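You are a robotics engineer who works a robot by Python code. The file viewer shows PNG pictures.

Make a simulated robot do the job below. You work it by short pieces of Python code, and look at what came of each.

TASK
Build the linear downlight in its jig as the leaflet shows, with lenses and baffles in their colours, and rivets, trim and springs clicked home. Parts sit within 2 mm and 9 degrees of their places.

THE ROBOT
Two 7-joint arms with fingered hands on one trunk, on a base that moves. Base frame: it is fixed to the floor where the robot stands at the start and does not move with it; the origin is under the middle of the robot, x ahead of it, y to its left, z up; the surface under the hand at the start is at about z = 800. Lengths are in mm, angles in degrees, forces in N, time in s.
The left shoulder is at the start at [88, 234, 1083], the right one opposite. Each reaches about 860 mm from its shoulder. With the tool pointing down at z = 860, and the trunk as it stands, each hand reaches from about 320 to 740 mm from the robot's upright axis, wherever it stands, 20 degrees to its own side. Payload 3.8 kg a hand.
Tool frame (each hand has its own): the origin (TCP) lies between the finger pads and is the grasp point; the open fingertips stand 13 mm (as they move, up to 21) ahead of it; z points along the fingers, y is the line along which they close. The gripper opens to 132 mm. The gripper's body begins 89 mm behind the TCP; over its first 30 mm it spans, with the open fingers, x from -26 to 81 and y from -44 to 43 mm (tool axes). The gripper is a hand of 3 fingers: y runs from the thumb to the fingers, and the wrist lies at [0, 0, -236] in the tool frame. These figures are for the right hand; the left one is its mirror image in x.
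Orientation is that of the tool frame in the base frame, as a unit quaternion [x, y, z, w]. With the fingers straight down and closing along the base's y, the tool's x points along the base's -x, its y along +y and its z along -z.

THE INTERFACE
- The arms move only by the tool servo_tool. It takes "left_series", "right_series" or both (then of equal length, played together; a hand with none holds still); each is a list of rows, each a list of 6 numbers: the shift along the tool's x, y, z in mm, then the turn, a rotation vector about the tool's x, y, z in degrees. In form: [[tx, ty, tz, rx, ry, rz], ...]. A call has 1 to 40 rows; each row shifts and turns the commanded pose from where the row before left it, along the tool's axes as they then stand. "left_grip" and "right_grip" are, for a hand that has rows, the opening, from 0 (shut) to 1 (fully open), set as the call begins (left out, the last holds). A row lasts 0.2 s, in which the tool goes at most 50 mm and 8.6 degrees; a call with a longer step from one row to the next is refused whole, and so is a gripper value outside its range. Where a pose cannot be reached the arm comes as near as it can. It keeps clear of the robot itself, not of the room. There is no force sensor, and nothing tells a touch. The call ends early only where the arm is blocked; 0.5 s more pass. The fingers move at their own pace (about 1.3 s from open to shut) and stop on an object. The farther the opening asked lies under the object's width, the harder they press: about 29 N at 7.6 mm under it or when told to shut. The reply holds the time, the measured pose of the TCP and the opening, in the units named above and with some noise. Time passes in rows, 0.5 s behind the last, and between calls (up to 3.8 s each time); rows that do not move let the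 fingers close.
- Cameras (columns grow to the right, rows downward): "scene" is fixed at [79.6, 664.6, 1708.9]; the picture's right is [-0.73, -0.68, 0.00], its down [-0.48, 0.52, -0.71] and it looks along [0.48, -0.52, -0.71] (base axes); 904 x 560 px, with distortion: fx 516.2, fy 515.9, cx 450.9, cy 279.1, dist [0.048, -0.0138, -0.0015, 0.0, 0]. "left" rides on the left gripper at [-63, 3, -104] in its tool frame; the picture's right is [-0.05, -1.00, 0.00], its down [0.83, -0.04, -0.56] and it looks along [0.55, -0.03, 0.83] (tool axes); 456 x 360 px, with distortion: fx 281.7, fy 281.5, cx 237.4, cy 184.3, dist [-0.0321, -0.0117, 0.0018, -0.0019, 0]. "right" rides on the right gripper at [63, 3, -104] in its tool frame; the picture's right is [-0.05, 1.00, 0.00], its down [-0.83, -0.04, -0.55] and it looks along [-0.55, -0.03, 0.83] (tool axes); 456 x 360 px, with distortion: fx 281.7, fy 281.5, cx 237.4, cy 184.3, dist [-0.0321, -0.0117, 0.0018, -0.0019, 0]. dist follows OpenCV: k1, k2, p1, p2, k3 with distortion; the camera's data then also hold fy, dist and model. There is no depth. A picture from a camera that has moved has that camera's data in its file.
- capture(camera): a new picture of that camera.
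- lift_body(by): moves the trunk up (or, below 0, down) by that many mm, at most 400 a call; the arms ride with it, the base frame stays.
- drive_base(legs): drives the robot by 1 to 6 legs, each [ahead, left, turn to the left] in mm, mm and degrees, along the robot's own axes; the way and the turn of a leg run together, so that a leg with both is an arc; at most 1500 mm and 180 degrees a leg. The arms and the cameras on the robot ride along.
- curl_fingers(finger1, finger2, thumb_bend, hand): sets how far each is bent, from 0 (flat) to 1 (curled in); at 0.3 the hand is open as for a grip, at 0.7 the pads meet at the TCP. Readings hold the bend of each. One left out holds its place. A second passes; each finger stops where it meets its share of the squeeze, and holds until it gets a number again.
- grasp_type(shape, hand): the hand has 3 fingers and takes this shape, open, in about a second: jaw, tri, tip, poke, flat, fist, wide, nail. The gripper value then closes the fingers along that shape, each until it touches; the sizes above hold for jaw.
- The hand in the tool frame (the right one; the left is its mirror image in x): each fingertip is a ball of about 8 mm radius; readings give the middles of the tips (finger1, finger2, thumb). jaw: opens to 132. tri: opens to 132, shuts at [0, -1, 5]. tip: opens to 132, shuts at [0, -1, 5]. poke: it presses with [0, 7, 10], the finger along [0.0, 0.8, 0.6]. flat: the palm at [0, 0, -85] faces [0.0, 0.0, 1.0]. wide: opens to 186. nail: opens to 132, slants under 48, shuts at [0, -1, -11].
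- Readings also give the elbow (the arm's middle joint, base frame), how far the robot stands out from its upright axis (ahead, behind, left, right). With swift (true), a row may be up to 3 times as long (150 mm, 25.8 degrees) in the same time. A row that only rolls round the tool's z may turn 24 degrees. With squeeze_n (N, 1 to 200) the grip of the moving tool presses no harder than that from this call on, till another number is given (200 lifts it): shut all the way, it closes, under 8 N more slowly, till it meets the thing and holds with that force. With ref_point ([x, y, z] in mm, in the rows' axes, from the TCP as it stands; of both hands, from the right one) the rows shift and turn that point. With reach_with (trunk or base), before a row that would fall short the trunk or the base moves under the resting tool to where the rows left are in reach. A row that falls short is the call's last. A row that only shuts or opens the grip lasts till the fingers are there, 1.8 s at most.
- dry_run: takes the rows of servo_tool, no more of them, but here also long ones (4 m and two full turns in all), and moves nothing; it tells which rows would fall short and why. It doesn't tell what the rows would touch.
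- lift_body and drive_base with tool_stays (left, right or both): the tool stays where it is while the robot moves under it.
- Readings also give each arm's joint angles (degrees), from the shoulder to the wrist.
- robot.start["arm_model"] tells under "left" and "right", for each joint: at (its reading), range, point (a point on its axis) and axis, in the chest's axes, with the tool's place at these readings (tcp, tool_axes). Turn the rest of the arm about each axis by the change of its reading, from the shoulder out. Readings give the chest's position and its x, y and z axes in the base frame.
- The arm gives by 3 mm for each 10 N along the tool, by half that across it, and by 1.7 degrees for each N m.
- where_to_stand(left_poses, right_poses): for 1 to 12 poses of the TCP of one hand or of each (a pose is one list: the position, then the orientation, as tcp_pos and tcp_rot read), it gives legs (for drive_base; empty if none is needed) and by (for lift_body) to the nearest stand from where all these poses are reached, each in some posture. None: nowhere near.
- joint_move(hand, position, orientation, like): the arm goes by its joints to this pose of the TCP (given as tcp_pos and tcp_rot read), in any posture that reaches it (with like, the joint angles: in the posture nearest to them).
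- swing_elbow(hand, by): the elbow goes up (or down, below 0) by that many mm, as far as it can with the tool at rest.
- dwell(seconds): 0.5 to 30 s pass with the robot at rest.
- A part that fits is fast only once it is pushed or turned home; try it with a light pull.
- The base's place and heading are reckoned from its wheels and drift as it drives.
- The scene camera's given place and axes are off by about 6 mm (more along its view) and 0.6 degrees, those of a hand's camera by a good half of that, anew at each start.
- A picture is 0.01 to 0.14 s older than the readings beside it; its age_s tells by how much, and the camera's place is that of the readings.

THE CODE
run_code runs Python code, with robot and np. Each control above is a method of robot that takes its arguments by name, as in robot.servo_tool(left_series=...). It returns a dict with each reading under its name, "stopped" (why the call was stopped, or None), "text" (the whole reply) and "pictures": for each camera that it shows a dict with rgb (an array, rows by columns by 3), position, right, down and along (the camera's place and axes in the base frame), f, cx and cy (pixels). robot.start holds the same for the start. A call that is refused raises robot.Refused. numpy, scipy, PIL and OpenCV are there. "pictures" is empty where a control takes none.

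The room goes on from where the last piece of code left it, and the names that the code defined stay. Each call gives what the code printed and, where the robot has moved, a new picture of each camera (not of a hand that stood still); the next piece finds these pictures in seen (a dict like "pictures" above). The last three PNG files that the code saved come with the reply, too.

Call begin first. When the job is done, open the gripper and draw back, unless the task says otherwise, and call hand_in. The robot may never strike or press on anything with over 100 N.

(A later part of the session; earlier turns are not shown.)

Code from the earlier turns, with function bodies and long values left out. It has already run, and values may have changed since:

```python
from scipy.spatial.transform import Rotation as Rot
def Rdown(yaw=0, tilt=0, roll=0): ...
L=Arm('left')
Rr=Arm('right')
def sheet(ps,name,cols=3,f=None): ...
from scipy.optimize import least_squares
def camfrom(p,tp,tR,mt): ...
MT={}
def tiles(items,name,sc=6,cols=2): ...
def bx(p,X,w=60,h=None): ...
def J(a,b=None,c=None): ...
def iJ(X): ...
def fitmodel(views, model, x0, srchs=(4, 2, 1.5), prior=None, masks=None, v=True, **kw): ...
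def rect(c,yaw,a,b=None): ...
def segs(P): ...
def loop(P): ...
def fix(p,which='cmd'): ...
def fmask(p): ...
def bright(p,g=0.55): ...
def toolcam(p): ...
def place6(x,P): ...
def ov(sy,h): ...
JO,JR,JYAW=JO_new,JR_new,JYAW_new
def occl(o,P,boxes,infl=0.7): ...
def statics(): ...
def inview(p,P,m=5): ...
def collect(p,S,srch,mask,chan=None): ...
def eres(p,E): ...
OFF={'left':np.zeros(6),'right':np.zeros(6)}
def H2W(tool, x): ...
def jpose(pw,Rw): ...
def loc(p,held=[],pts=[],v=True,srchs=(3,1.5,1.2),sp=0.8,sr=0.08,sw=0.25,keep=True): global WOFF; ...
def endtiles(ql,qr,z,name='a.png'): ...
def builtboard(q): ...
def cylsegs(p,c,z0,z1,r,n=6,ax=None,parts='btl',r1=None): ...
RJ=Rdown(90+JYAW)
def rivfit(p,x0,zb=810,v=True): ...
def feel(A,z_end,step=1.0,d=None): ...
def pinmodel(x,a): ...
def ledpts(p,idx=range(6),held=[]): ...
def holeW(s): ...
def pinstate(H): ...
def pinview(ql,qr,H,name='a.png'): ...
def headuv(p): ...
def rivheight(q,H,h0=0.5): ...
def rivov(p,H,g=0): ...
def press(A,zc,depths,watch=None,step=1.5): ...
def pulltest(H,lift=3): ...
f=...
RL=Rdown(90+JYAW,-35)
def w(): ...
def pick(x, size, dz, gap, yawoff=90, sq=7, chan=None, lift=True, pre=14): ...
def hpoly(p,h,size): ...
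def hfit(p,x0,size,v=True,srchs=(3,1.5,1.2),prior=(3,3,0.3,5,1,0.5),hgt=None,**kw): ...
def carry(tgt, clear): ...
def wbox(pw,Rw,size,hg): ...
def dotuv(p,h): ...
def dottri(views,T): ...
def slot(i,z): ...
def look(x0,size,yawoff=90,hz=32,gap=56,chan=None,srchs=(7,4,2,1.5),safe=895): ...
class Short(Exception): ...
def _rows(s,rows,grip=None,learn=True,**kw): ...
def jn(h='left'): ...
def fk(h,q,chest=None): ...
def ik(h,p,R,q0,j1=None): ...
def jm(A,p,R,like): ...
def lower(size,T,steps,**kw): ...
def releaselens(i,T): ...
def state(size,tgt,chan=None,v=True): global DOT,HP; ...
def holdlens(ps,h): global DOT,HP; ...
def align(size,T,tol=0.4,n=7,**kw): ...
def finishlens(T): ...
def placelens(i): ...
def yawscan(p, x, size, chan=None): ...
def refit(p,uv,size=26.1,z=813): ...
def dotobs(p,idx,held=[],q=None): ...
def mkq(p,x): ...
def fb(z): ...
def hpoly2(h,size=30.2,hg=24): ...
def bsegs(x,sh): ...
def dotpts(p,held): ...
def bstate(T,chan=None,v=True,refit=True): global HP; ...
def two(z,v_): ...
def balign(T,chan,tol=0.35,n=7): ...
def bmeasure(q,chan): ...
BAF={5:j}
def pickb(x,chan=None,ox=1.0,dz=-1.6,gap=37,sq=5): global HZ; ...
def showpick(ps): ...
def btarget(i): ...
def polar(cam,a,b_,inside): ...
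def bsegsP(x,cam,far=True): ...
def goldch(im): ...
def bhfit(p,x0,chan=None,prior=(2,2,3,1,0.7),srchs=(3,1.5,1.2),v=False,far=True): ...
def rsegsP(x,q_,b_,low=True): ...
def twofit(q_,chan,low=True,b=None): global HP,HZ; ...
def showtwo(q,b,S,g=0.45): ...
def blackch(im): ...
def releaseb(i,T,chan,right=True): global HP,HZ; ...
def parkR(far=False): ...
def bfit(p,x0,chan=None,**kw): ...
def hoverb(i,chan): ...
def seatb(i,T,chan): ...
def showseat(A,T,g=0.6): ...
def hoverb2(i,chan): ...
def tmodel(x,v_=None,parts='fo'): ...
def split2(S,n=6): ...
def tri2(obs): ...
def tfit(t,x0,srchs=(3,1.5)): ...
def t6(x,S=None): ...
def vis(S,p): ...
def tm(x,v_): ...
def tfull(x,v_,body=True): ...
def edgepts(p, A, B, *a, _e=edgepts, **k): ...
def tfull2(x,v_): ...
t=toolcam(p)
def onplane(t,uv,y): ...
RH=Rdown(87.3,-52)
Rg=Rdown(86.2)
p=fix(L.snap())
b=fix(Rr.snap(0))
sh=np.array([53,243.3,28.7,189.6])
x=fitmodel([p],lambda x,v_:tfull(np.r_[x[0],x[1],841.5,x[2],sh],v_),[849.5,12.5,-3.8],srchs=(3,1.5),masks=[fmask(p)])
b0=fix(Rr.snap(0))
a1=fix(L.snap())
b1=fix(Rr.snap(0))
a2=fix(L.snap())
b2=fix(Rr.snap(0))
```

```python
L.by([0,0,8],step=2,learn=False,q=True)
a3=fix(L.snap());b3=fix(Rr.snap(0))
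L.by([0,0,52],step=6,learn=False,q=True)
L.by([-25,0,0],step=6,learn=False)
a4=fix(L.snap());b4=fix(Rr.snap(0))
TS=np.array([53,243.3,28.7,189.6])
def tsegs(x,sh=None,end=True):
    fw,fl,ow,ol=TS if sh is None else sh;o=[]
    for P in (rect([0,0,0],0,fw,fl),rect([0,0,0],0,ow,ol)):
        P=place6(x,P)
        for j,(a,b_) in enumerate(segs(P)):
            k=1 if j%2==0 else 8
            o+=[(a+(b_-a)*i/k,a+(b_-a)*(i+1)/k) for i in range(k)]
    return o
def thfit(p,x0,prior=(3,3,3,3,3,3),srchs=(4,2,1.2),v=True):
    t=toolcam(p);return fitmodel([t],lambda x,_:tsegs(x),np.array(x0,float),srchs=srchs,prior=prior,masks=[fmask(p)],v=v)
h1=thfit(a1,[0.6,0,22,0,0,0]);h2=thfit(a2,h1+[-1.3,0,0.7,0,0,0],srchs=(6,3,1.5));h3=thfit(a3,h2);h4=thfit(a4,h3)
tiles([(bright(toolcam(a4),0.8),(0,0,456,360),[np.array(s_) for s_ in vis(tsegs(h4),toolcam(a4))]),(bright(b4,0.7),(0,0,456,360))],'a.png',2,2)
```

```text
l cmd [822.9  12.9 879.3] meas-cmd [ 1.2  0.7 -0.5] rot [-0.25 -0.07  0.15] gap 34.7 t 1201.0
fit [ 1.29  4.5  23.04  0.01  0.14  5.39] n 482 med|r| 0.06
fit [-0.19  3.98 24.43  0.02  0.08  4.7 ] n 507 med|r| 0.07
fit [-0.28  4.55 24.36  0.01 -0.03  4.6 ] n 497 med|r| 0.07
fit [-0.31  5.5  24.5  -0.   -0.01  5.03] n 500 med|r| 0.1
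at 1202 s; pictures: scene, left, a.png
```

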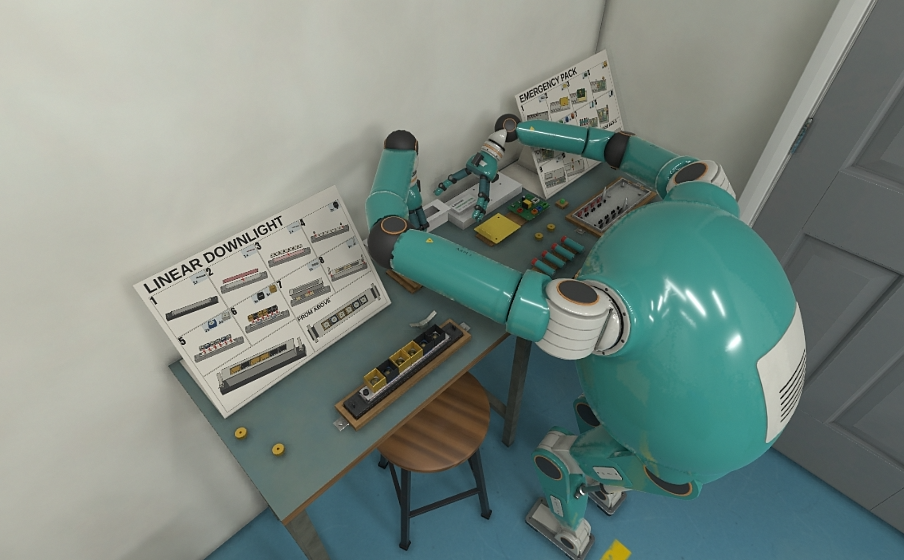

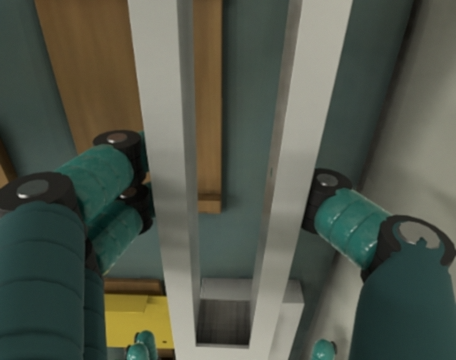

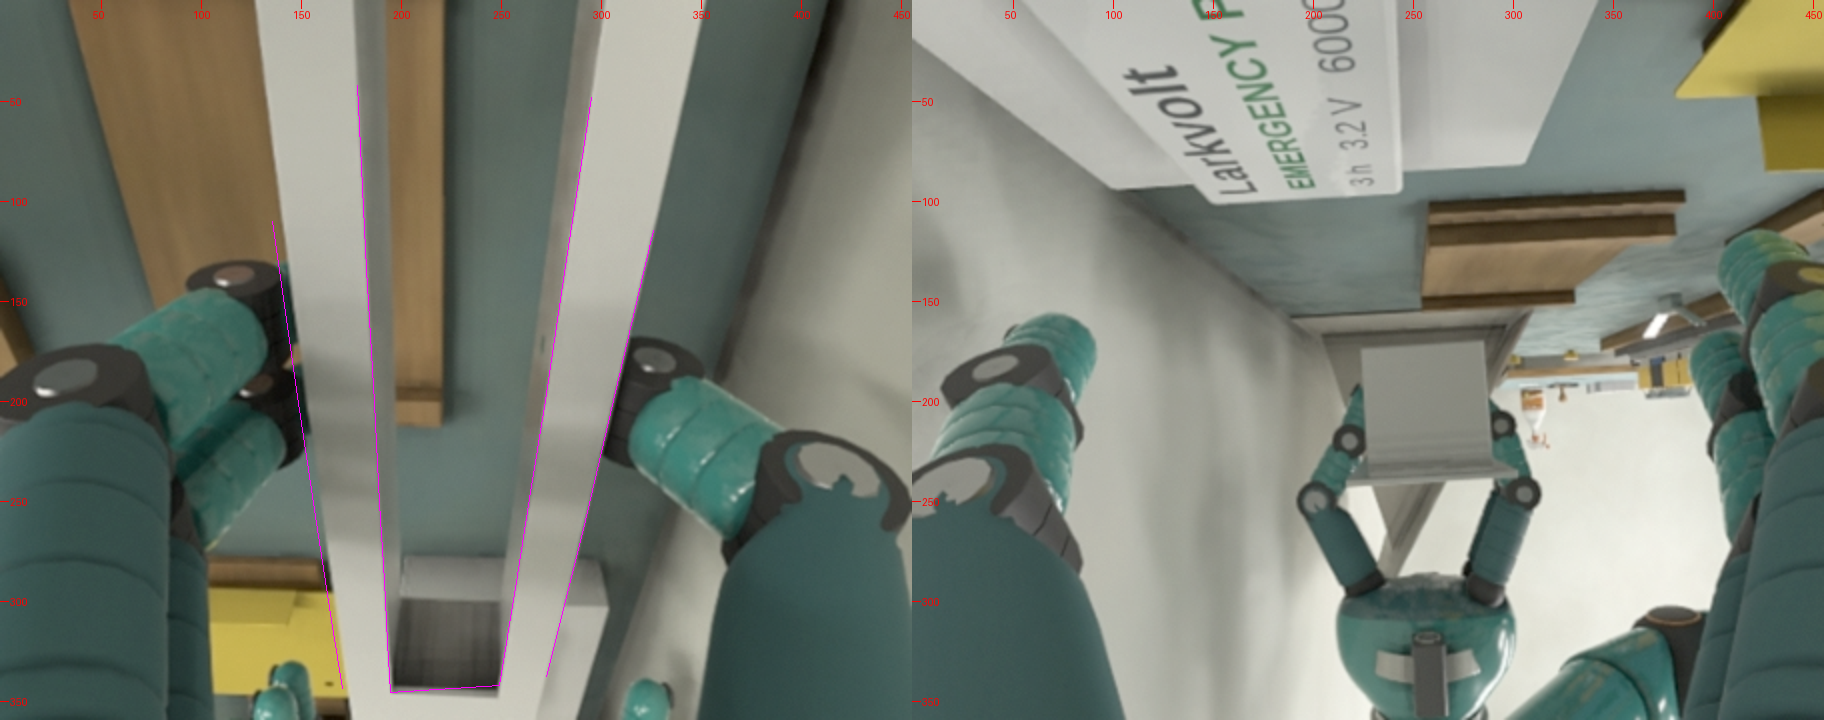

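```python
Rr.go([790,-230,920],RH,q=True);Rr.go([640,-240,960],RH,q=True)
L.go([780,12.9,930],Rg,step=15,q=True);L.go([640,60,980],RJ,step=20);jn()
la=fix(L.snap());RV=[]
for P,R_ in (([635,-100,965],RH),([635,-105,945],Rdown(87.3,-72)),([635,-100,1030],Rdown(87.3,-15)),([680,-100,985],Rdown(110,-40)),([590,-100,985],Rdown(64,-40))):
    dr=Rr.dry(P,R_);print(dr[:60])
    if 'every' not in dr: continue
    Rr.go(P,R_,step=20,q=True);RV.append(fix(Rr.snap()))
lb=fix(L.snap())
sheet([bright(v,0.8) for v in RV+[lb]],'a.png',3)
```

```text
l cmd [640.01  59.97 980.04] meas-cmd [ 0.59 -0.67  1.06] rot [-0.08  0.08  0.18] gap 34.3 t 1207.2
[123.9, 70.8, -68.9, 117.4, -68.7, 96.7, 74.2] [549.2, 339.1, 1172.4]
every row is in reach
every row is in reach
every row is in reach
every row is in reach
every row is in reach
at 1219 s; pictures: scene, right, left, a.png
```

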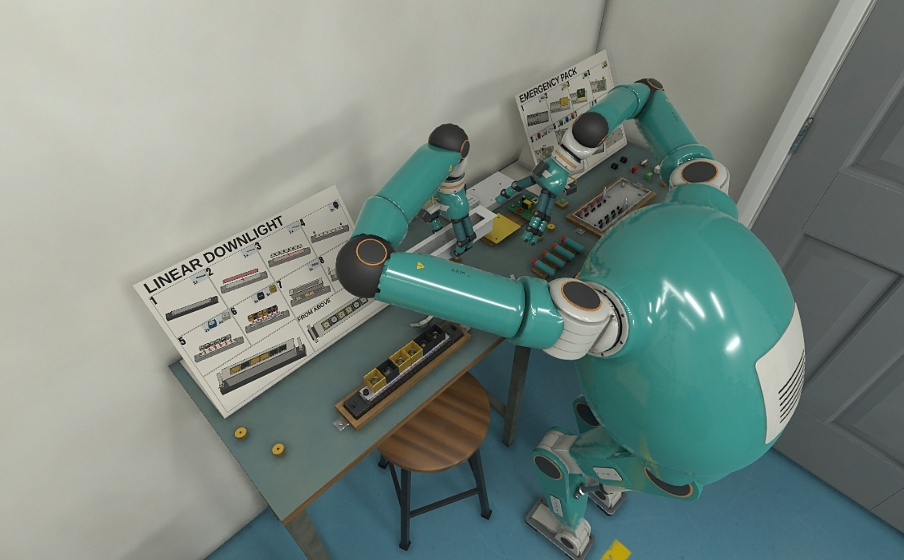

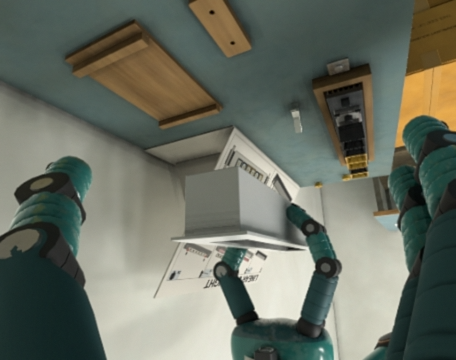

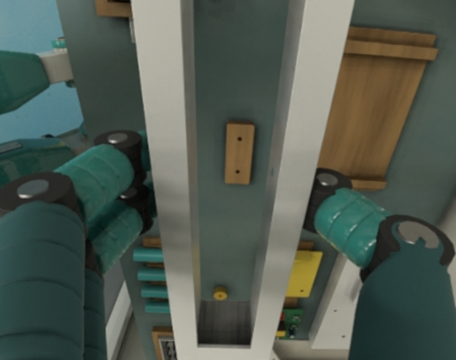

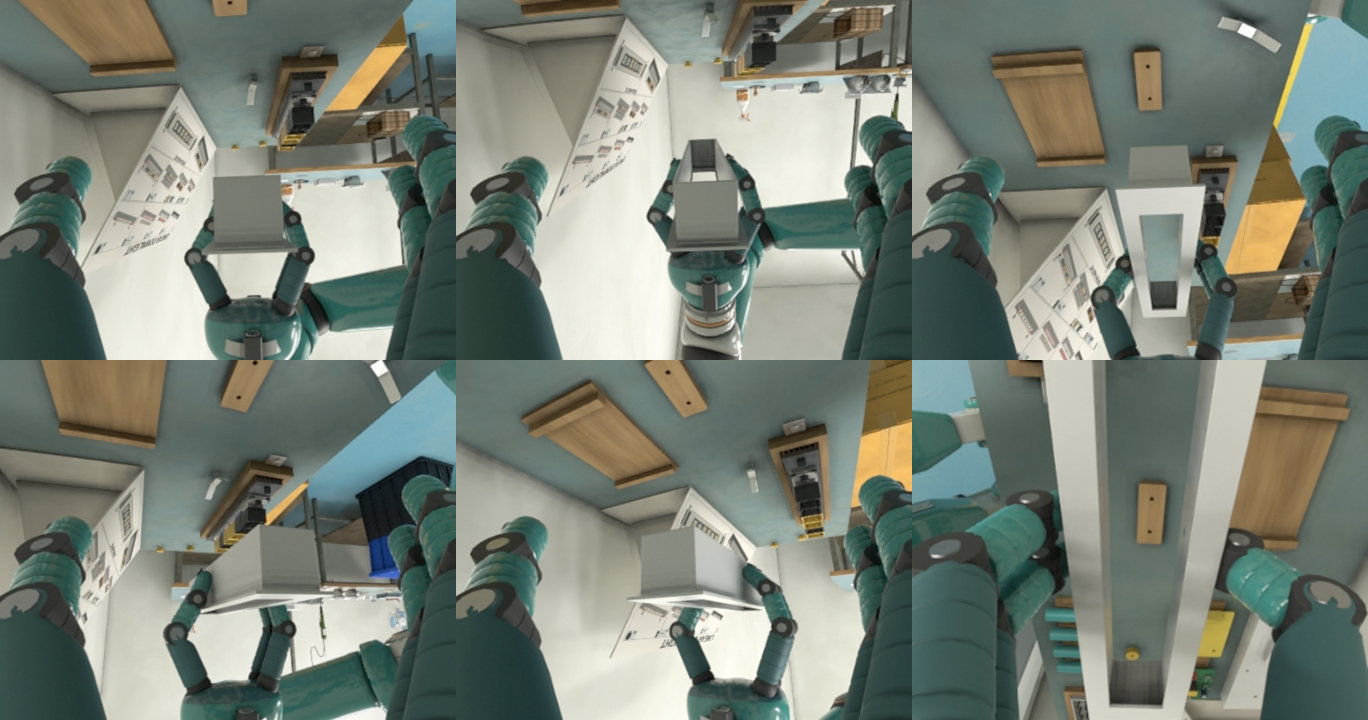

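```python
def tedges(sh):
    fw,fl,ft,ow,ol,bw,bl,Hh,iw,il=sh;o=[]
    for tag,(w,l,z) in dict(ft=(fw,fl,0),fb=(fw,fl,-ft),ot=(ow,ol,0),ob=(ow,ol,-ft),bo=(bw,bl,-Hh),bi=(iw,il,-Hh)).items():
        for j,(a,b_) in enumerate(segs(rect([0,0,z],0,w,l))):
            k=2 if j%2==0 else 12
            o+=[(a+(b_-a)*i/k,a+(b_-a)*(i+1)/k,tag+str(j)) for i in range(k)]
    for j,a in enumerate(rect([0,0,-Hh],0,bw,bl)):
        b_=a+[0,0,Hh-ft];o+=[(a+(b_-a)*i/3,a+(b_-a)*(i+1)/3,'v'+str(j)) for i in range(3)]
    return np.array([e[0] for e in o]),np.array([e[1] for e in o]),[e[2] for e in o]
def tboxes(sh,pw,Rw,e=0.25):
    fw,fl,ft,ow,ol,bw,bl,Hh,iw,il=sh;B=[]
    def bxx(x0,x1,y0,y1,z0,z1):B.append((pw+Rw.apply([(x0+x1)/2,(y0+y1)/2,(z0+z1)/2]),Rw.as_matrix(),np.array([abs(x1-x0)/2-e,abs(y1-y0)/2-e,abs(z1-z0)/2-e])))
    for s_ in (-1,1):
        bxx(s_*ow/2,s_*fw/2,-fl/2,fl/2,-ft,0);bxx(-fw/2,fw/2,s_*ol/2,s_*fl/2,-ft,0)
        bxx(s_*iw/2,s_*bw/2,-bl/2,bl/2,-Hh,0);bxx(-bw/2,bw/2,s_*il/2,s_*bl/2,-Hh,0)
    return B
TSH=np.array([52.6,243,2.1,28.6,189.3,40.4,230,42,35.4,225.6]);TH=np.array([-0.3,0,23.8,0,0,1.0])
tool=la['cmd'];pw,Rw=H2W(tool,TH)
def tvis(cam,pw,Rw,sh,extra=[],skip=()):
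    A,B,tg=tedges(sh);A=pw+Rw.apply(A);B=pw+Rw.apply(B);bb=tboxes(sh,pw,Rw)+list(extra);o=np.array(cam['position'])
    ok=inview(cam,(A+B)/2,2)&~occl(o,A*0.85+B*0.15,bb)&~occl(o,A*.15+B*.85,bb)
    ok&=np.array([not any(t_.startswith(s_) for s_ in skip) for t_ in tg])
    return np.nonzero(ok)[0],A,B
def tpolys(cam,pw,Rw,sh,**k):
    i,A,B=tvis(cam,pw,Rw,sh,**k);return [np.array([A[j],B[j]]) for j in i]
tiles([(bright(v,0.8),bx(v,pw+Rw.apply([0,-90,-20]),75),tpolys(v,pw,Rw,TSH)) for v in RV]+[(bright(lb,0.8),(150,210,300,360),tpolys(lb,pw,Rw,TSH))],'a.png',4,3)
```

```text
at 1219 s; pictures: a.png
```

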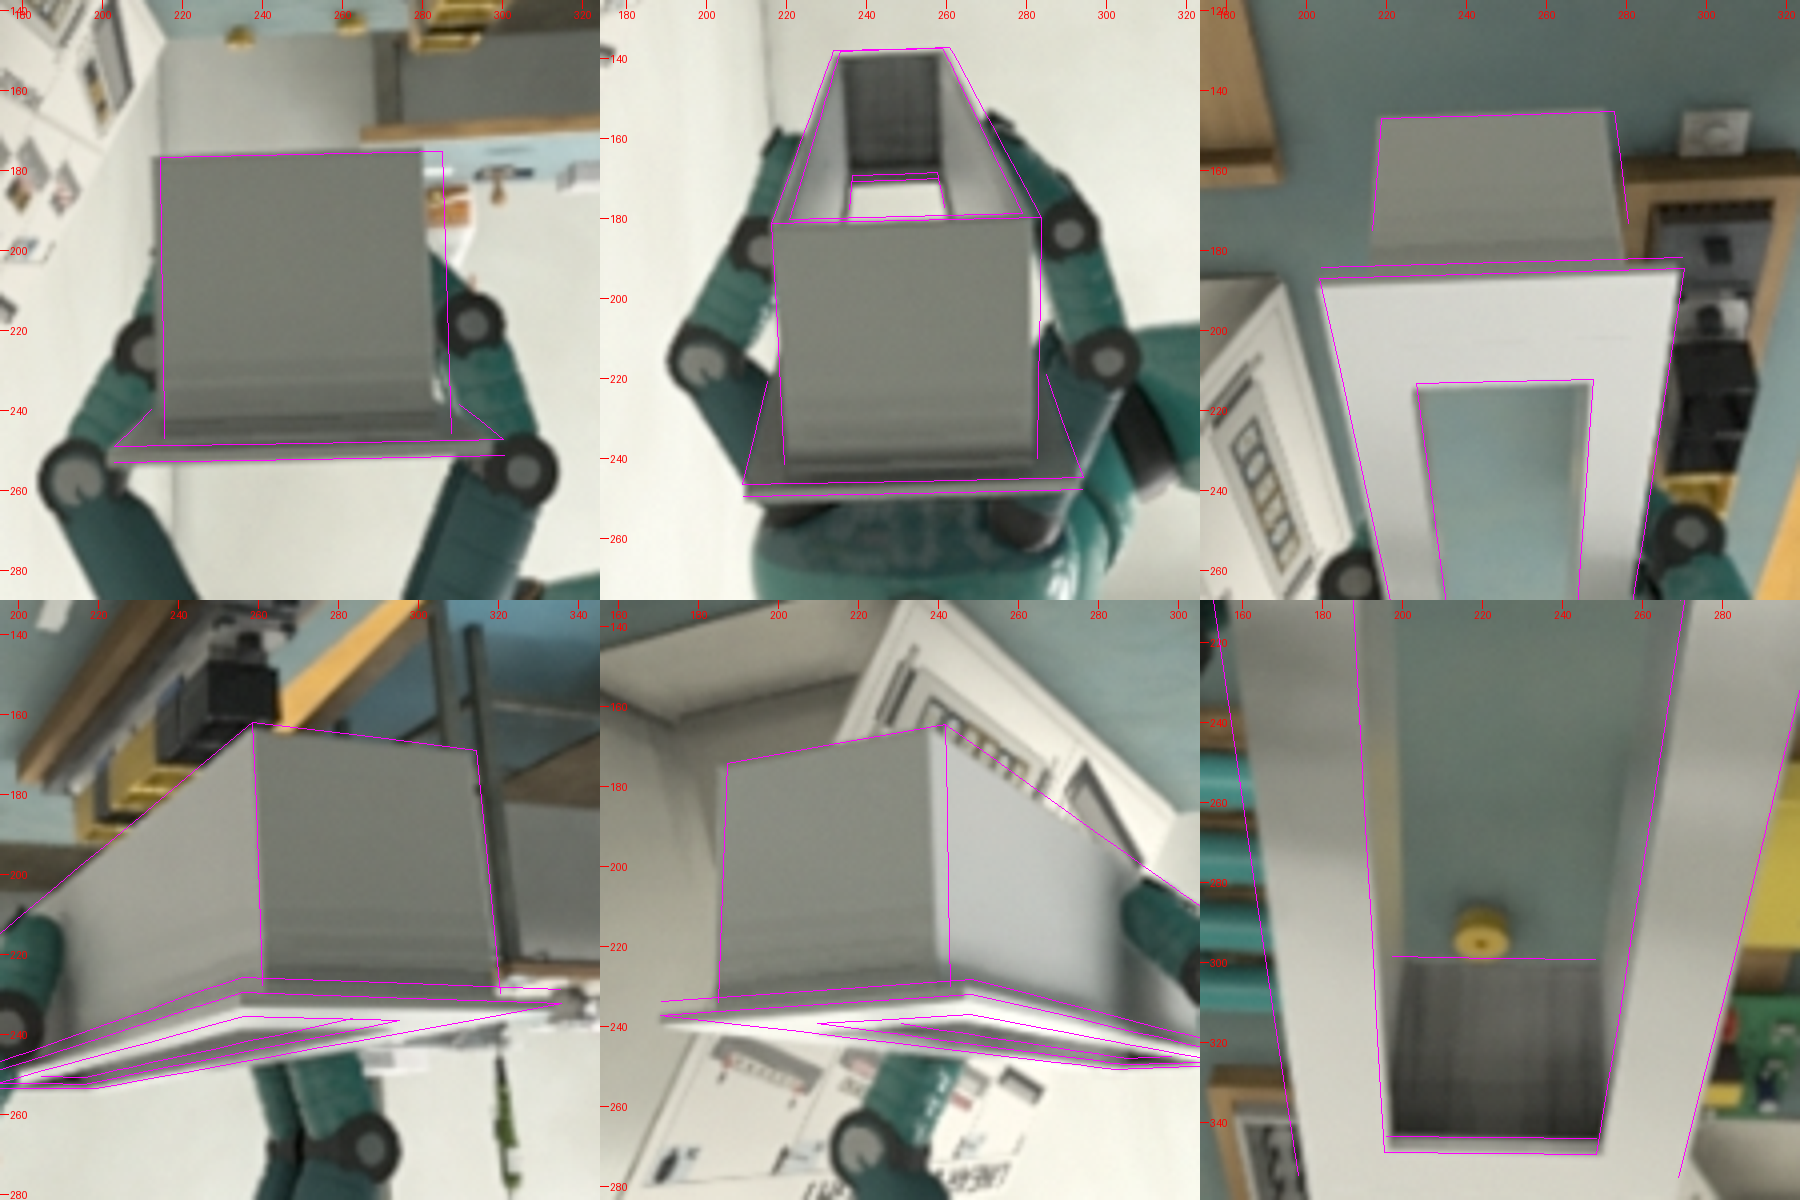

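```python
def occl0(o,P,b): return occl(o,P,b,infl=0.0)
def tvis(cam,pw,Rw,sh,extra=[],skip=()):
    A,B,tg=tedges(sh);A=pw+Rw.apply(A);B=pw+Rw.apply(B);bb=tboxes(sh,pw,Rw,0.1)+list(extra);o=np.array(cam['position'])
    ok=inview(cam,(A+B)/2,2)&~occl0(o,A*0.85+B*0.15,bb)&~occl0(o,A*.15+B*.85,bb)
    ok&=np.array([not any(t_.startswith(s_) for s_ in skip) for t_ in tg])
    return np.nonzero(ok)[0],A,B
def tcollect(cam,pw,Rw,sh,srch,skip=(),extra=[],mask=None):
    i,A,B=tvis(cam,pw,Rw,sh,skip=skip,extra=extra);m=fmask(cam) if mask is None else mask;J_=[];S_=[];U=[]
    for j in i:
        for s_,uv,g in edgepts(cam,A[j],B[j],srch,mask=m,trim=0.08):J_.append(j);S_.append(s_);U.append(uv)
    return np.array(J_,int),np.array(S_),np.array(U)
def tres(cam,pw,Rw,sh,E,AB=None):
    A,B=AB or tedges(sh)[:2];j,s_,U=E
    if len(j)==0:return np.zeros(0)
    a=A[j];d=B[j]-a
    return eres(cam,[pw+Rw.apply(a+d*s_[:,None]),Rw.apply(d/np.linalg.norm(d,axis=1)[:,None]),U])
def rob(r): return np.sign(r)*np.sqrt(np.log1p((r/0.4)**2))*0.5
def shiftcam(p,o): 
    q=dict(p);q['position']=np.array(p['position'])+o;return q
views=RV+[lb];skips=[('fb',),('fb2','ot','ob','bi2','bo0'),('fb2','ob'),('fb','ot','ob'),('fb','ot','ob'),('ob0','ob1','ob3','fb')]
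z=np.r_[0.3,0,23.8,0.1,0,0,52.6,243,2.1,28.6,189.3,39,230,42,34.8,225.6,np.zeros(15)];z0=z.copy()
sg=np.r_[[3]*6,[2]*10,[0.7]*15]
for sr in (4,2.5,1.5,1.2):
    cams=lambda z:[shiftcam(v,z[16+3*k:19+3*k]) if k<5 else v for k,v in enumerate(views)]
    pw,Rw=H2W(tool,z[:6]);Es=[tcollect(c_,pw,Rw,z[6:16],sr,skip=sk) for c_,sk in zip(cams(z),skips)]
    def f(z):
        pw,Rw=H2W(tool,z[:6]);AB=tedges(z[6:16])[:2]
        f.r=[tres(c_,pw,Rw,z[6:16],E,AB) for c_,E in zip(cams(z),Es)]
        return np.concatenate([rob(r) for r in f.r]+[(z-z0)/sg])
    s=least_squares(f,z);z=s.x;f(z)
print('pose',z[:6],'\nshape',z[6:16],'\noffs',z[16:].reshape(-1,3),[round(float(np.median(abs(r))),2) for r in f.r])
print('sd',np.sqrt(np.diag(np.linalg.inv(s.jac.T@s.jac)))[:16])
pw,Rw=H2W(tool,z[:6]);cs=cams(z)
tiles([(bright(v,0.8),bx(v,pw+Rw.apply([0,-90,-20]),75),tpolys(v,pw,Rw,z[6:16])) for v in cs[:5]]+[(bright(lb,0.8),(150,210,300,360),tpolys(lb,pw,Rw,z[6:16]))],'a.png',4,3)
```

```text
pose [ 0.24  0.93 23.4   0.03 -0.19 -0.28] 
shape [ 51.92 244.43   1.9   28.89 191.06  38.98 232.14  42.68  34.58 232.12] 
offs [[-0.59  0.04 -0.2 ]
 [ 0.61  0.81 -0.38]
 [-0.    1.22 -1.92]
 [ 0.65 -0.52 -1.39]
 [-0.38  0.34 -1.25]] [0.19, 0.21, 0.18, 0.22, 0.18, 0.1]
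sd [0.01 0.43 0.15 0.02 0.04 0.04 0.11 0.72 0.12 0.06 0.71 0.12 0.68 0.08 0.07 0.69]
at 1219 s; pictures: a.png
```

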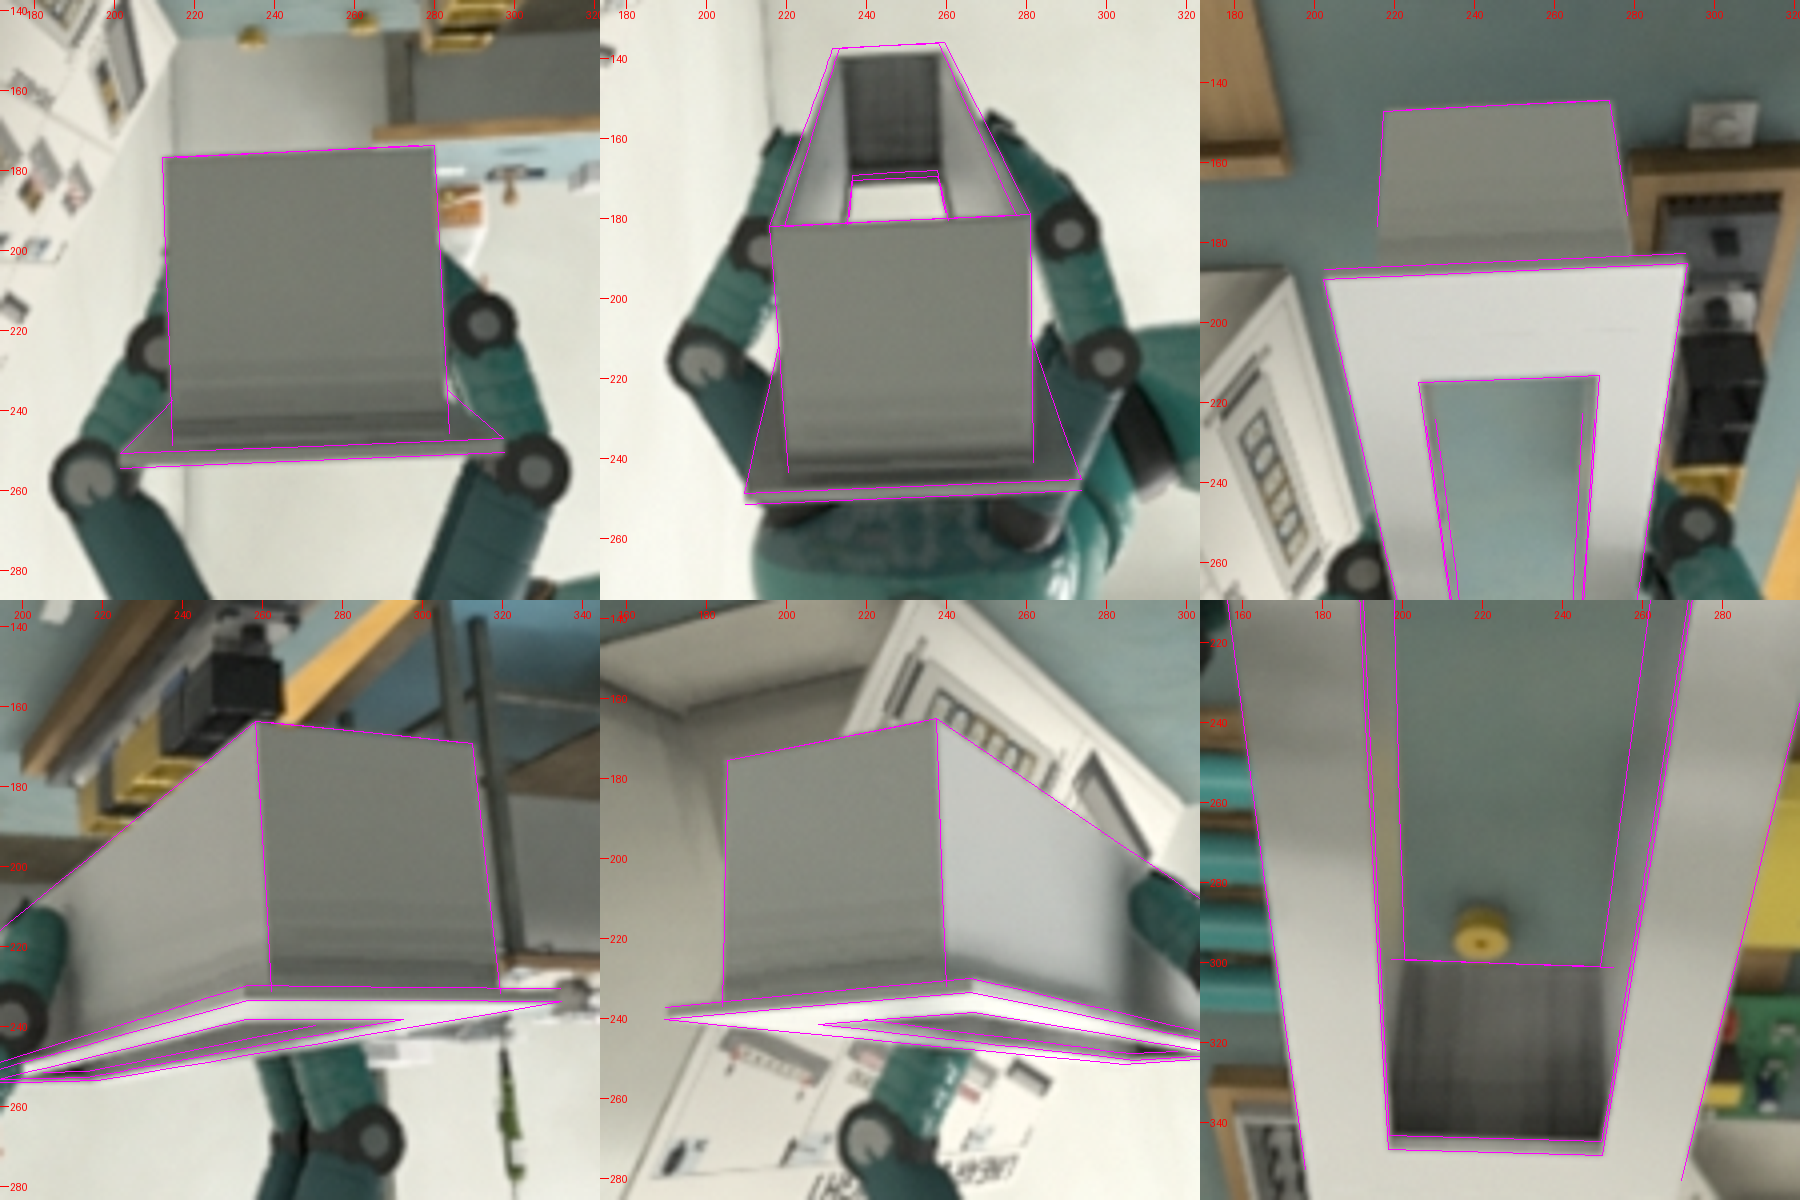

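```python
TSH=np.array([52,243.8,2.0,28.9,189.4,39,230.8,42.5,34.6,226.4]);TH=np.array([0.24,0.4,23.4,0.03,-0.1,-0.28])
Rr.go([600,-140,1000],RL,q=True)
def tcarry(zb):
    G=Rot.from_euler('z',JYAW,degrees=True)*Rot.from_euler('zxy',TH[3:],degrees=True).inv();return J(0,0,zb+TSH[7])-G.apply(TH[:3]),G*Rdown(90)
P,R_=tcarry(42)
L.go([600,180,960],R_,step=20,q=True);L.go([P[0],P[1],940],R_,step=15,q=True);L.go(P,R_,step=8);jn()
RC=Rdown(50+JYAW,-10);PC=J(-25,-165,65)
print(Rr.dry(PC+[0,0,40],RC));Rr.go([560,20,960],RC,q=True);Rr.go(PC+[0,0,30],RC,q=True);Rr.go(PC,RC,step=15);jn('right')
a=fix(L.snap());b=fix(Rr.snap(0))
pw,Rw=H2W(a['cmd'],TH)
tiles([(bright(v,0.7),(0,0,456,360),tpolys(v,pw,Rw,TSH)) for v in (a,b)],'a.png',2,2)
```

```text
l cmd [568.   267.97 892.79] meas-cmd [ 0.3  -0.17  0.71] rot [-0.03 -0.04  0.06] gap 34.2 t 1225.3
[102.2, 114.0, -72.8, 134.3, -75.4, 80.7, 42.1] [339.8, 454.3, 1171.5]
every row is in reach
r cmd [535.45 104.69 896.6 ] meas-cmd [ 0.75 -2.19  0.2 ] rot [-0.2  -0.35 -0.04] gap 131.3 t 1228.7
[131.8, 13.5, -77.0, 99.3, -87.9, 81.0, 157.6] [602.3, -206.7, 1150.7]
at 1229 s; pictures: scene, right, left, a.png
```

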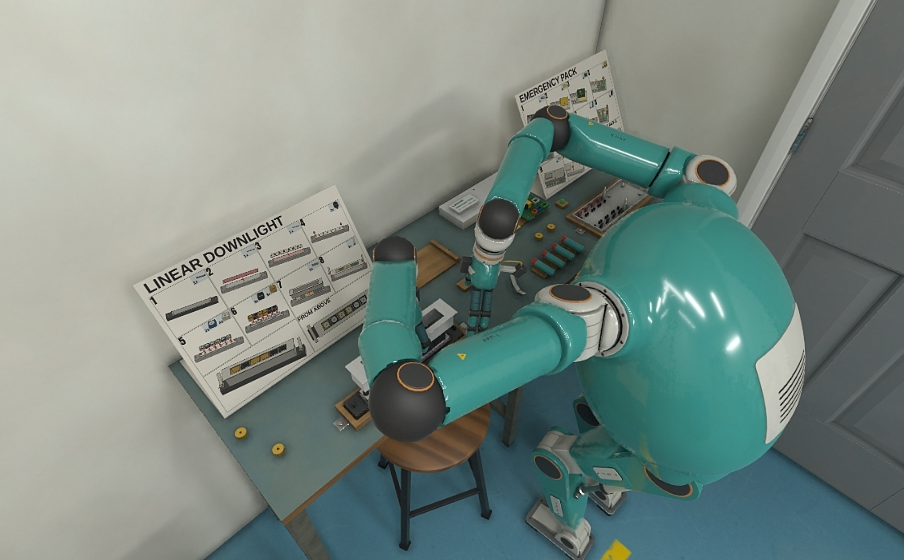

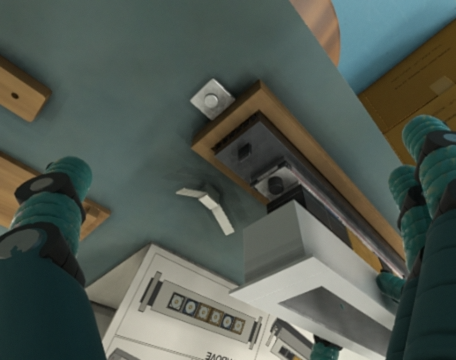

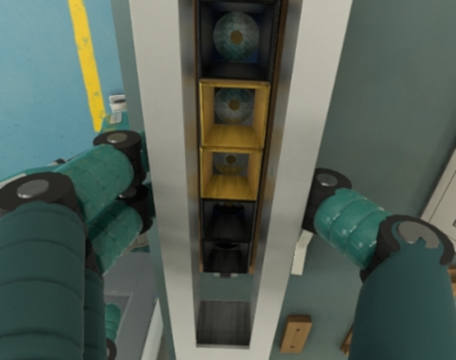

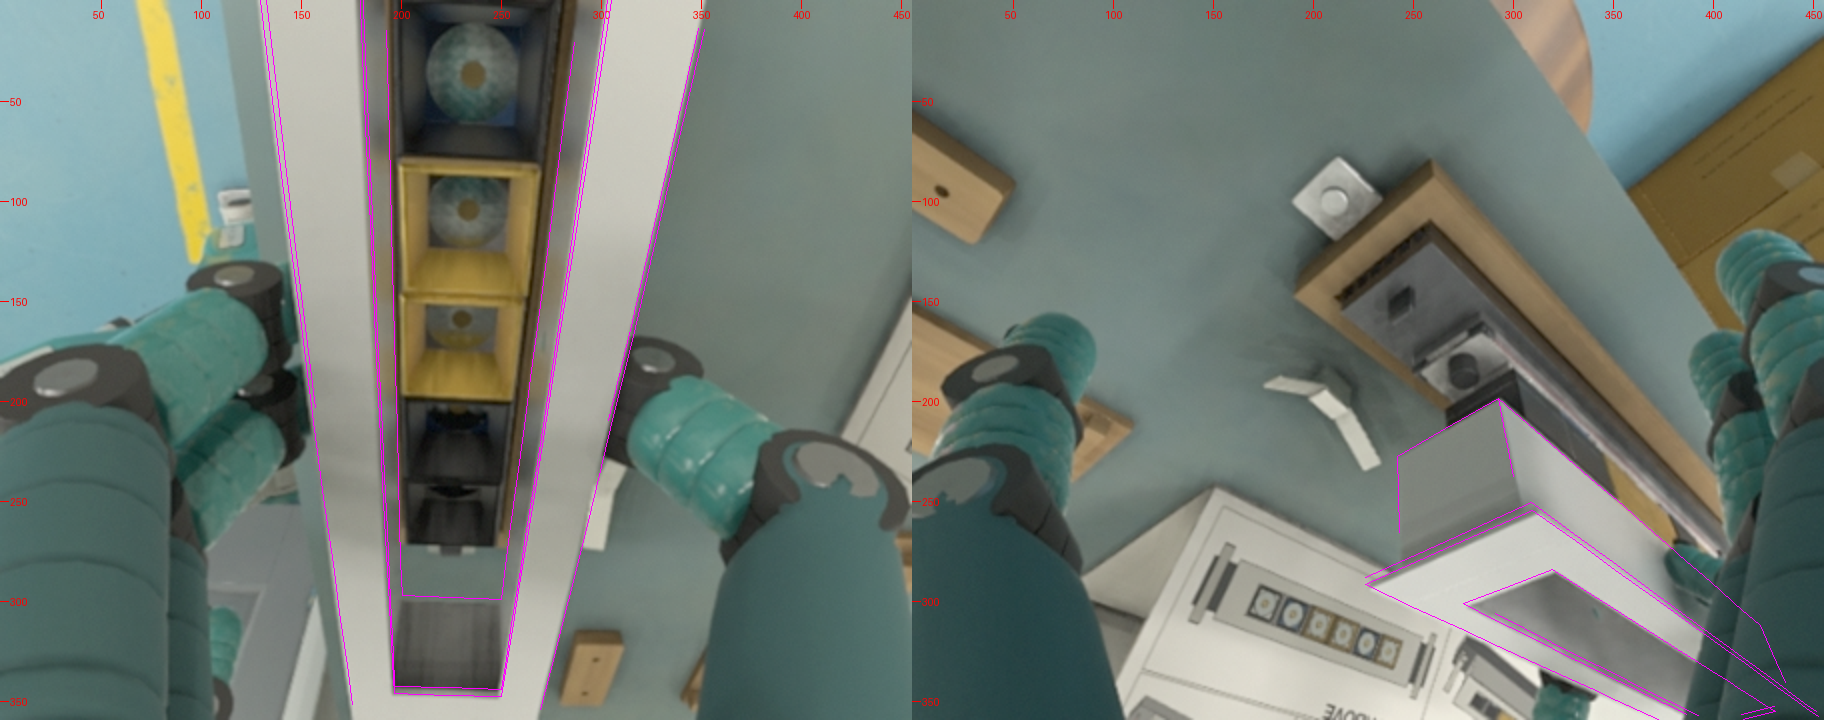

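```python
def thand(p,v=True):
    global TH
    t=dict(toolcam(p));x=TH.copy();x0=TH.copy();m=fmask(p)
    for sr in (2.5,1.2):
        Rw=Rot.from_euler('zxy',x[3:],degrees=True);E=tcollect(t,x[:3],Rw,TSH,sr,skip=('ob0','ob1','ob3','fb','bo'),mask=m);AB=tedges(TSH)[:2]
        s=least_squares(lambda x:np.r_[rob(tres(t,x[:3],Rot.from_euler('zxy',x[3:],degrees=True),TSH,E,AB)),(x-x0)/[1,1,1,1,1,1]],x);x=s.x
    TH=x
    return x
def baffsegs():
    S=[]
    for i in range(6):
        j=BAF[i];P=rect(J(j[0],j[1],33.95),JYAW+j[3],30.4);S+=[(P[1],P[2]),(P[3],P[0])]
        if i in(2,):S+=[(P[0],P[1])]
        if i in(3,):S+=[(P[2],P[3])]
    return S
def tstate(v=True,usebaff=True):
    a=fix(L.snap());pb=fix(Rr.snap(0));thand(a)
    x=np.r_[OFF['left'][:3]*0,0,0,0]
    def tool(x):return (a['cmd'][0]+x[:3],Rot.from_rotvec(np.radians(x[3:]))*a['cmd'][1])
    pw,Rw=H2W(tool(x),TH);b=loc(pb,held=tboxes(TSH,pw,Rw,-0.5),sr=0.15,v=False);OFF['right']=b['off']*[1,1,1,0,0,1]
    AB=tedges(TSH)[:2];mb=fmask(pb);ma=fmask(a)
    for sr in (4,2,1.2):
        pw,Rw=H2W(tool(x),TH);E=tcollect(b,pw,Rw,TSH,sr,skip=('fb','ob','bi'),extra=statics(),mask=mb)
        ca=camfrom(a,*tool(x),MT['left']);bb=tboxes(TSH,pw,Rw,0.1);EB=None
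        if usebaff:
            S=[s_ for s_ in baffsegs() if inview(ca,np.array(s_),3).all() and not occl(ca['position'],np.array(s_),bb,0.6).any()]
            EB=collect(ca,S,min(sr,2.5),ma) if S else None
        def f(x):
            pw,Rw=H2W(tool(x),TH);f.r=tres(b,pw,Rw,TSH,E,AB);r=[rob(f.r)*0.6,x/[1,1,1,.15,.15,.15]]
            if EB is not None:f.b=eres(camfrom(a,*tool(x),MT['left']),EB);r.append(rob(f.b)*0.3)
            return np.concatenate(r)
        x=least_squares(f,x).x;f(x)
    pw,Rw=H2W(tool(x),TH);ends=np.array([iJ(pw+Rw.apply([0,s_*113,-TSH[7]]))-[0,s_*113,0] for s_ in (1,-1)]);j=jpose(pw,Rw)
    if v:print('foot L',ends[0],'R',ends[1],'ang',j[3:],'| TH',TH,'| off',x,'res',round(np.median(abs(f.r)),2),None if EB is None else (len(f.b),round(np.median(abs(f.b)),2)))
    ca=camfrom(a,*tool(x),MT['left'])
    return dict(a=ca,b=b,pw=pw,Rw=Rw,ends=ends,ang=j[3:],c=ends.mean(0))
def tshow(s,name='a.png'):
    a,b,pw,Rw=s['a'],s['b'],s['pw'],s['Rw']
    tiles([(bright(a,0.7),(130,0,360,300),tpolys(a,pw,Rw,TSH,skip=('fb','ob'))+[np.array(k) for k in baffsegs()]),(bright(b,0.6),(180,60,410,360),tpolys(b,pw,Rw,TSH)+[loop(rect(J(0,0,0),JYAW,33.2,225))[2:],loop(rect(J(0,0,-6.2),JYAW,42.16,289.9))[2:4]])],name,4,2)
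s1=tstate();tshow(s1);s1b=tstate(usebaff=False)
```

```text
foot L [ 0.96 -1.93 41.85] R [ 0.53 -1.92 42.6 ] ang [-0.11 -0.19 -0.58] | TH [-0.35  0.29 23.35  0.04 -0.39 -0.85] | off [ 0.82 -1.68  0.23  0.1  -0.01 -0.11] res 0.28 (133, np.float64(0.26))
foot L [ 1.42 -1.58 41.57] R [ 0.78 -1.58 42.19] ang [-0.16 -0.16 -0.6 ] | TH [-0.35  0.27 23.34  0.04 -0.39 -0.89] | off [ 1.17 -1.34 -0.11  0.13 -0.   -0.17] res 0.29 None
at 1230 s; pictures: scene, a.png
```

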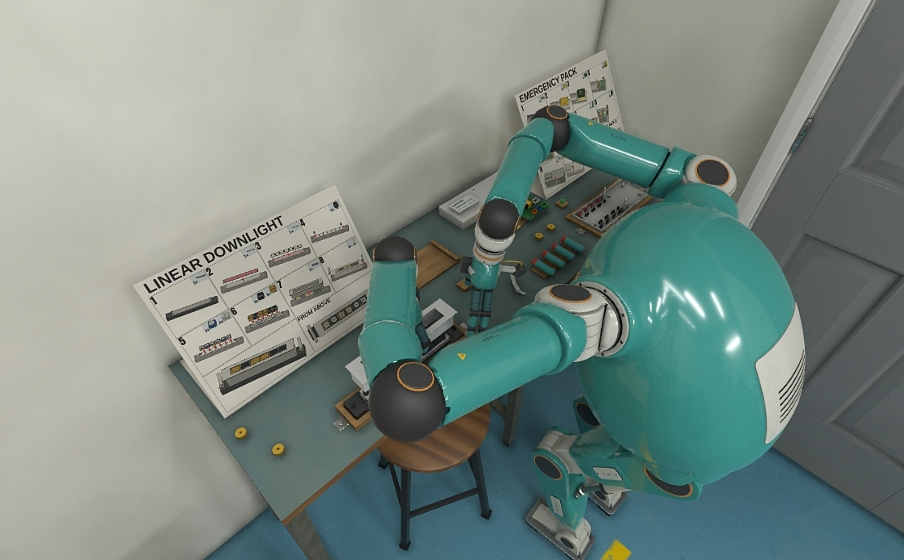

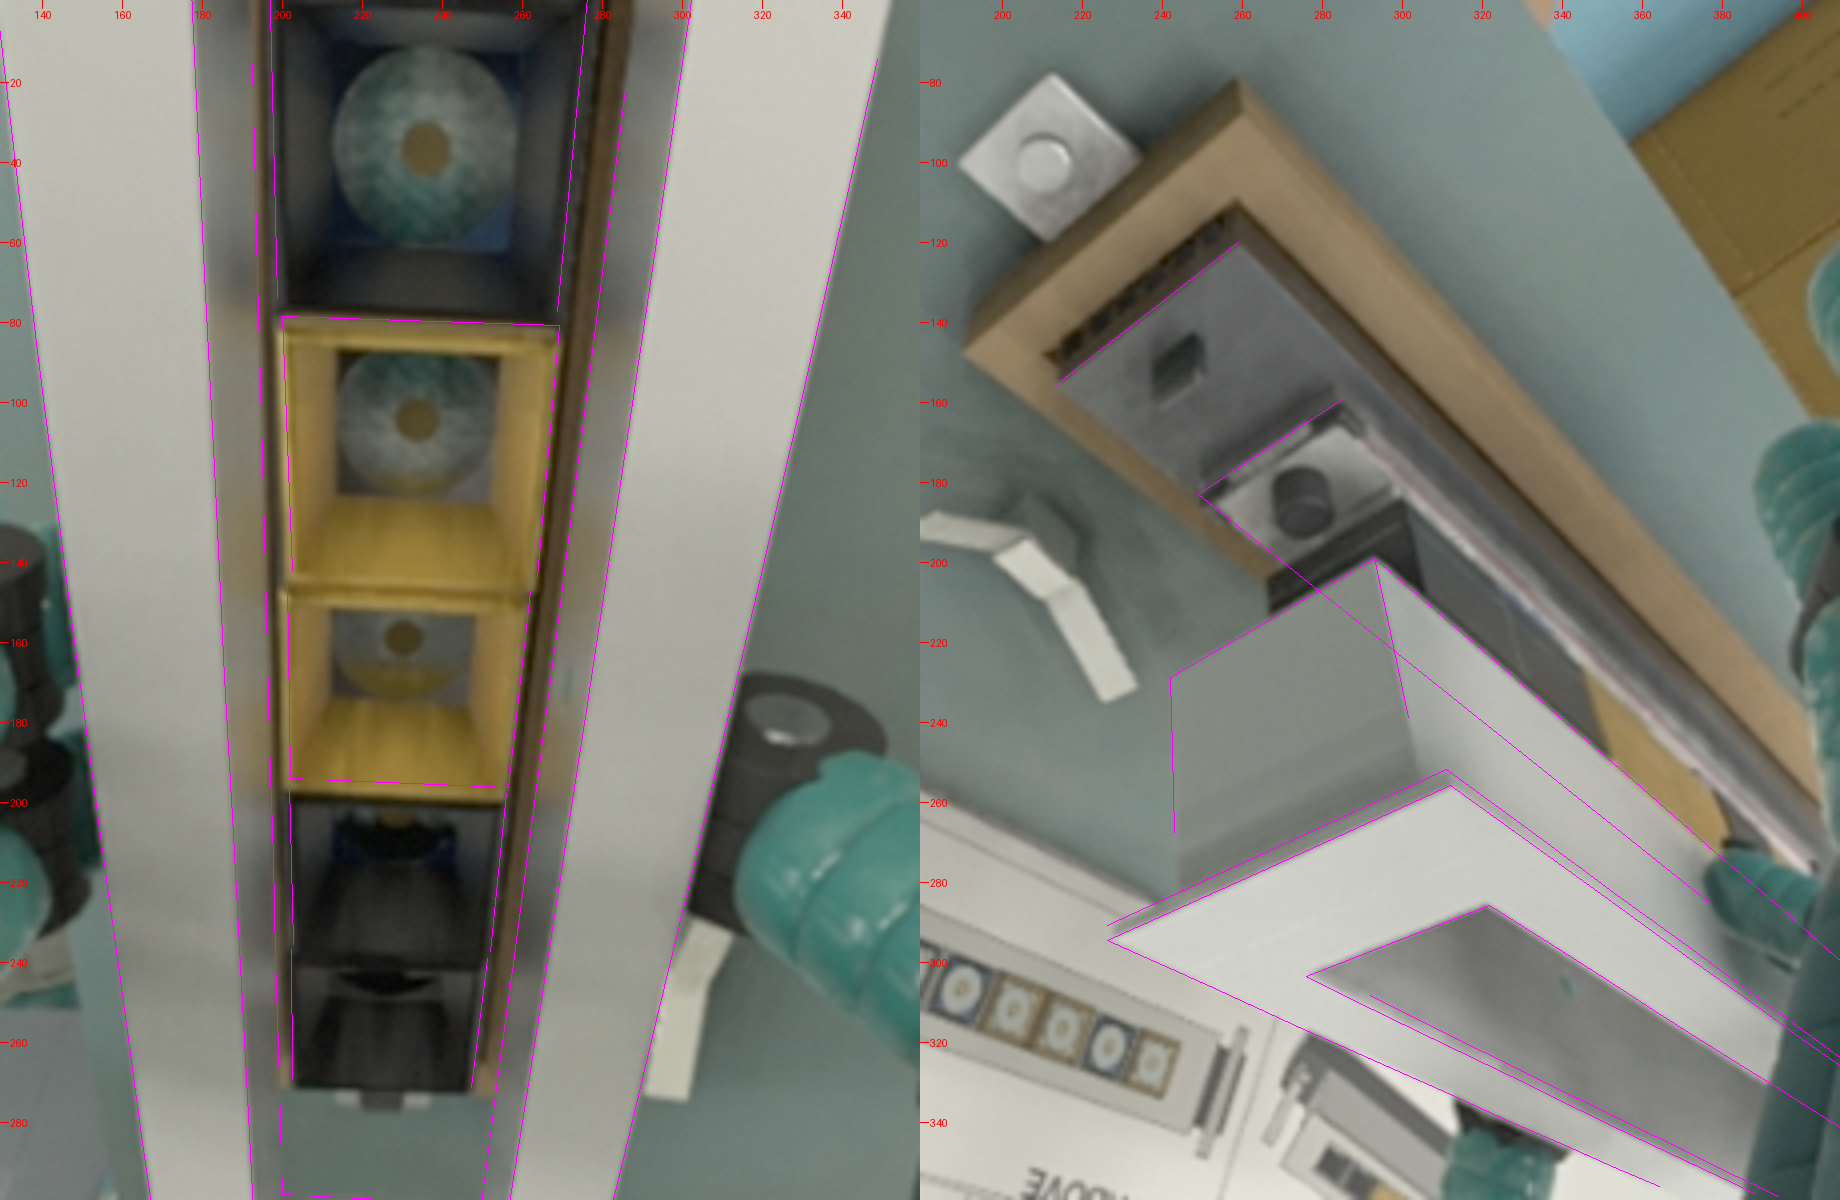

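```python
def tmove(s,tgt,g=1.0,rot=True,step=2,ang=(0,0,0)):
    # bring the middle of the trim's foot to tgt (jig frame), level it
    foot=s['pw']+s['Rw'].apply([0,0,-TSH[7]]);D=Rot.from_matrix(JR)*Rot.from_euler('zxy',ang,degrees=True)*s['Rw'].inv() if rot else Rot.identity()
    d=J(tgt)-foot;dj=JR.T@d;dj[:2]*=g;d=JR@dj
    L.go(foot+d+D.apply(L.p-foot),D*L.R,step=step,learn=False,q=True)
tmove(s1,[0,0,40]);s2=tstate(usebaff=False)
RS=Rdown(90+JYAW,-8);PS=J(0,-104,88)
Rr.go(J(0,-165,95),RS,q=True,step=15);Rr.go(PS,RS,step=15);jn('right')
s3=tstate(usebaff=False)
def tshow2(s,name='a.png',box=(160,0,330,170)):
    a,b,pw,Rw=s['a'],s['b'],s['pw'],s['Rw']
    tiles([(bright(a,0.7),(140,0,340,280)),(bright(b,0.6),(140,0,340,280),tpolys(b,pw,Rw,TSH,skip=('fb','ob'))+[loop(rect(J(0,0,0),JYAW,33.2,225))[2:4],loop(rect(J(0,0,-6.2),JYAW,42.16,289.9))[2:4]])],name,4,2)
tshow2(s3)
```

```text
foot L [ 0.26  0.74 39.9 ] R [-0.22  0.74 39.57] ang [-0.12  0.08  0.06] | TH [-0.34  0.29 23.36  0.03 -0.39 -0.69] | off [ 0.97 -0.97 -0.06  0.17 -0.12 -0.23] res 0.35 None
r cmd [563.33 164.37 919.62] meas-cmd [ 0.27 -1.37 -0.02] rot [-0.04  0.21 -0.28] gap 131.3 t 1234.5
[131.8, 5.0, -72.4, 76.0, -82.1, 84.0, 102.7] [581.5, -169.8, 1139.5]
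foot L [-1.6   2.1  40.57] R [-0.72  2.11 39.09] ang [0.22 0.38 0.16] | TH [-0.32  0.13 23.32 -0.04 -0.1  -0.68] | off [-0.13  0.39  0.07  0.18 -0.03  0.18] res 0.14 None
at 1235 s; pictures: scene, right, a.png
```

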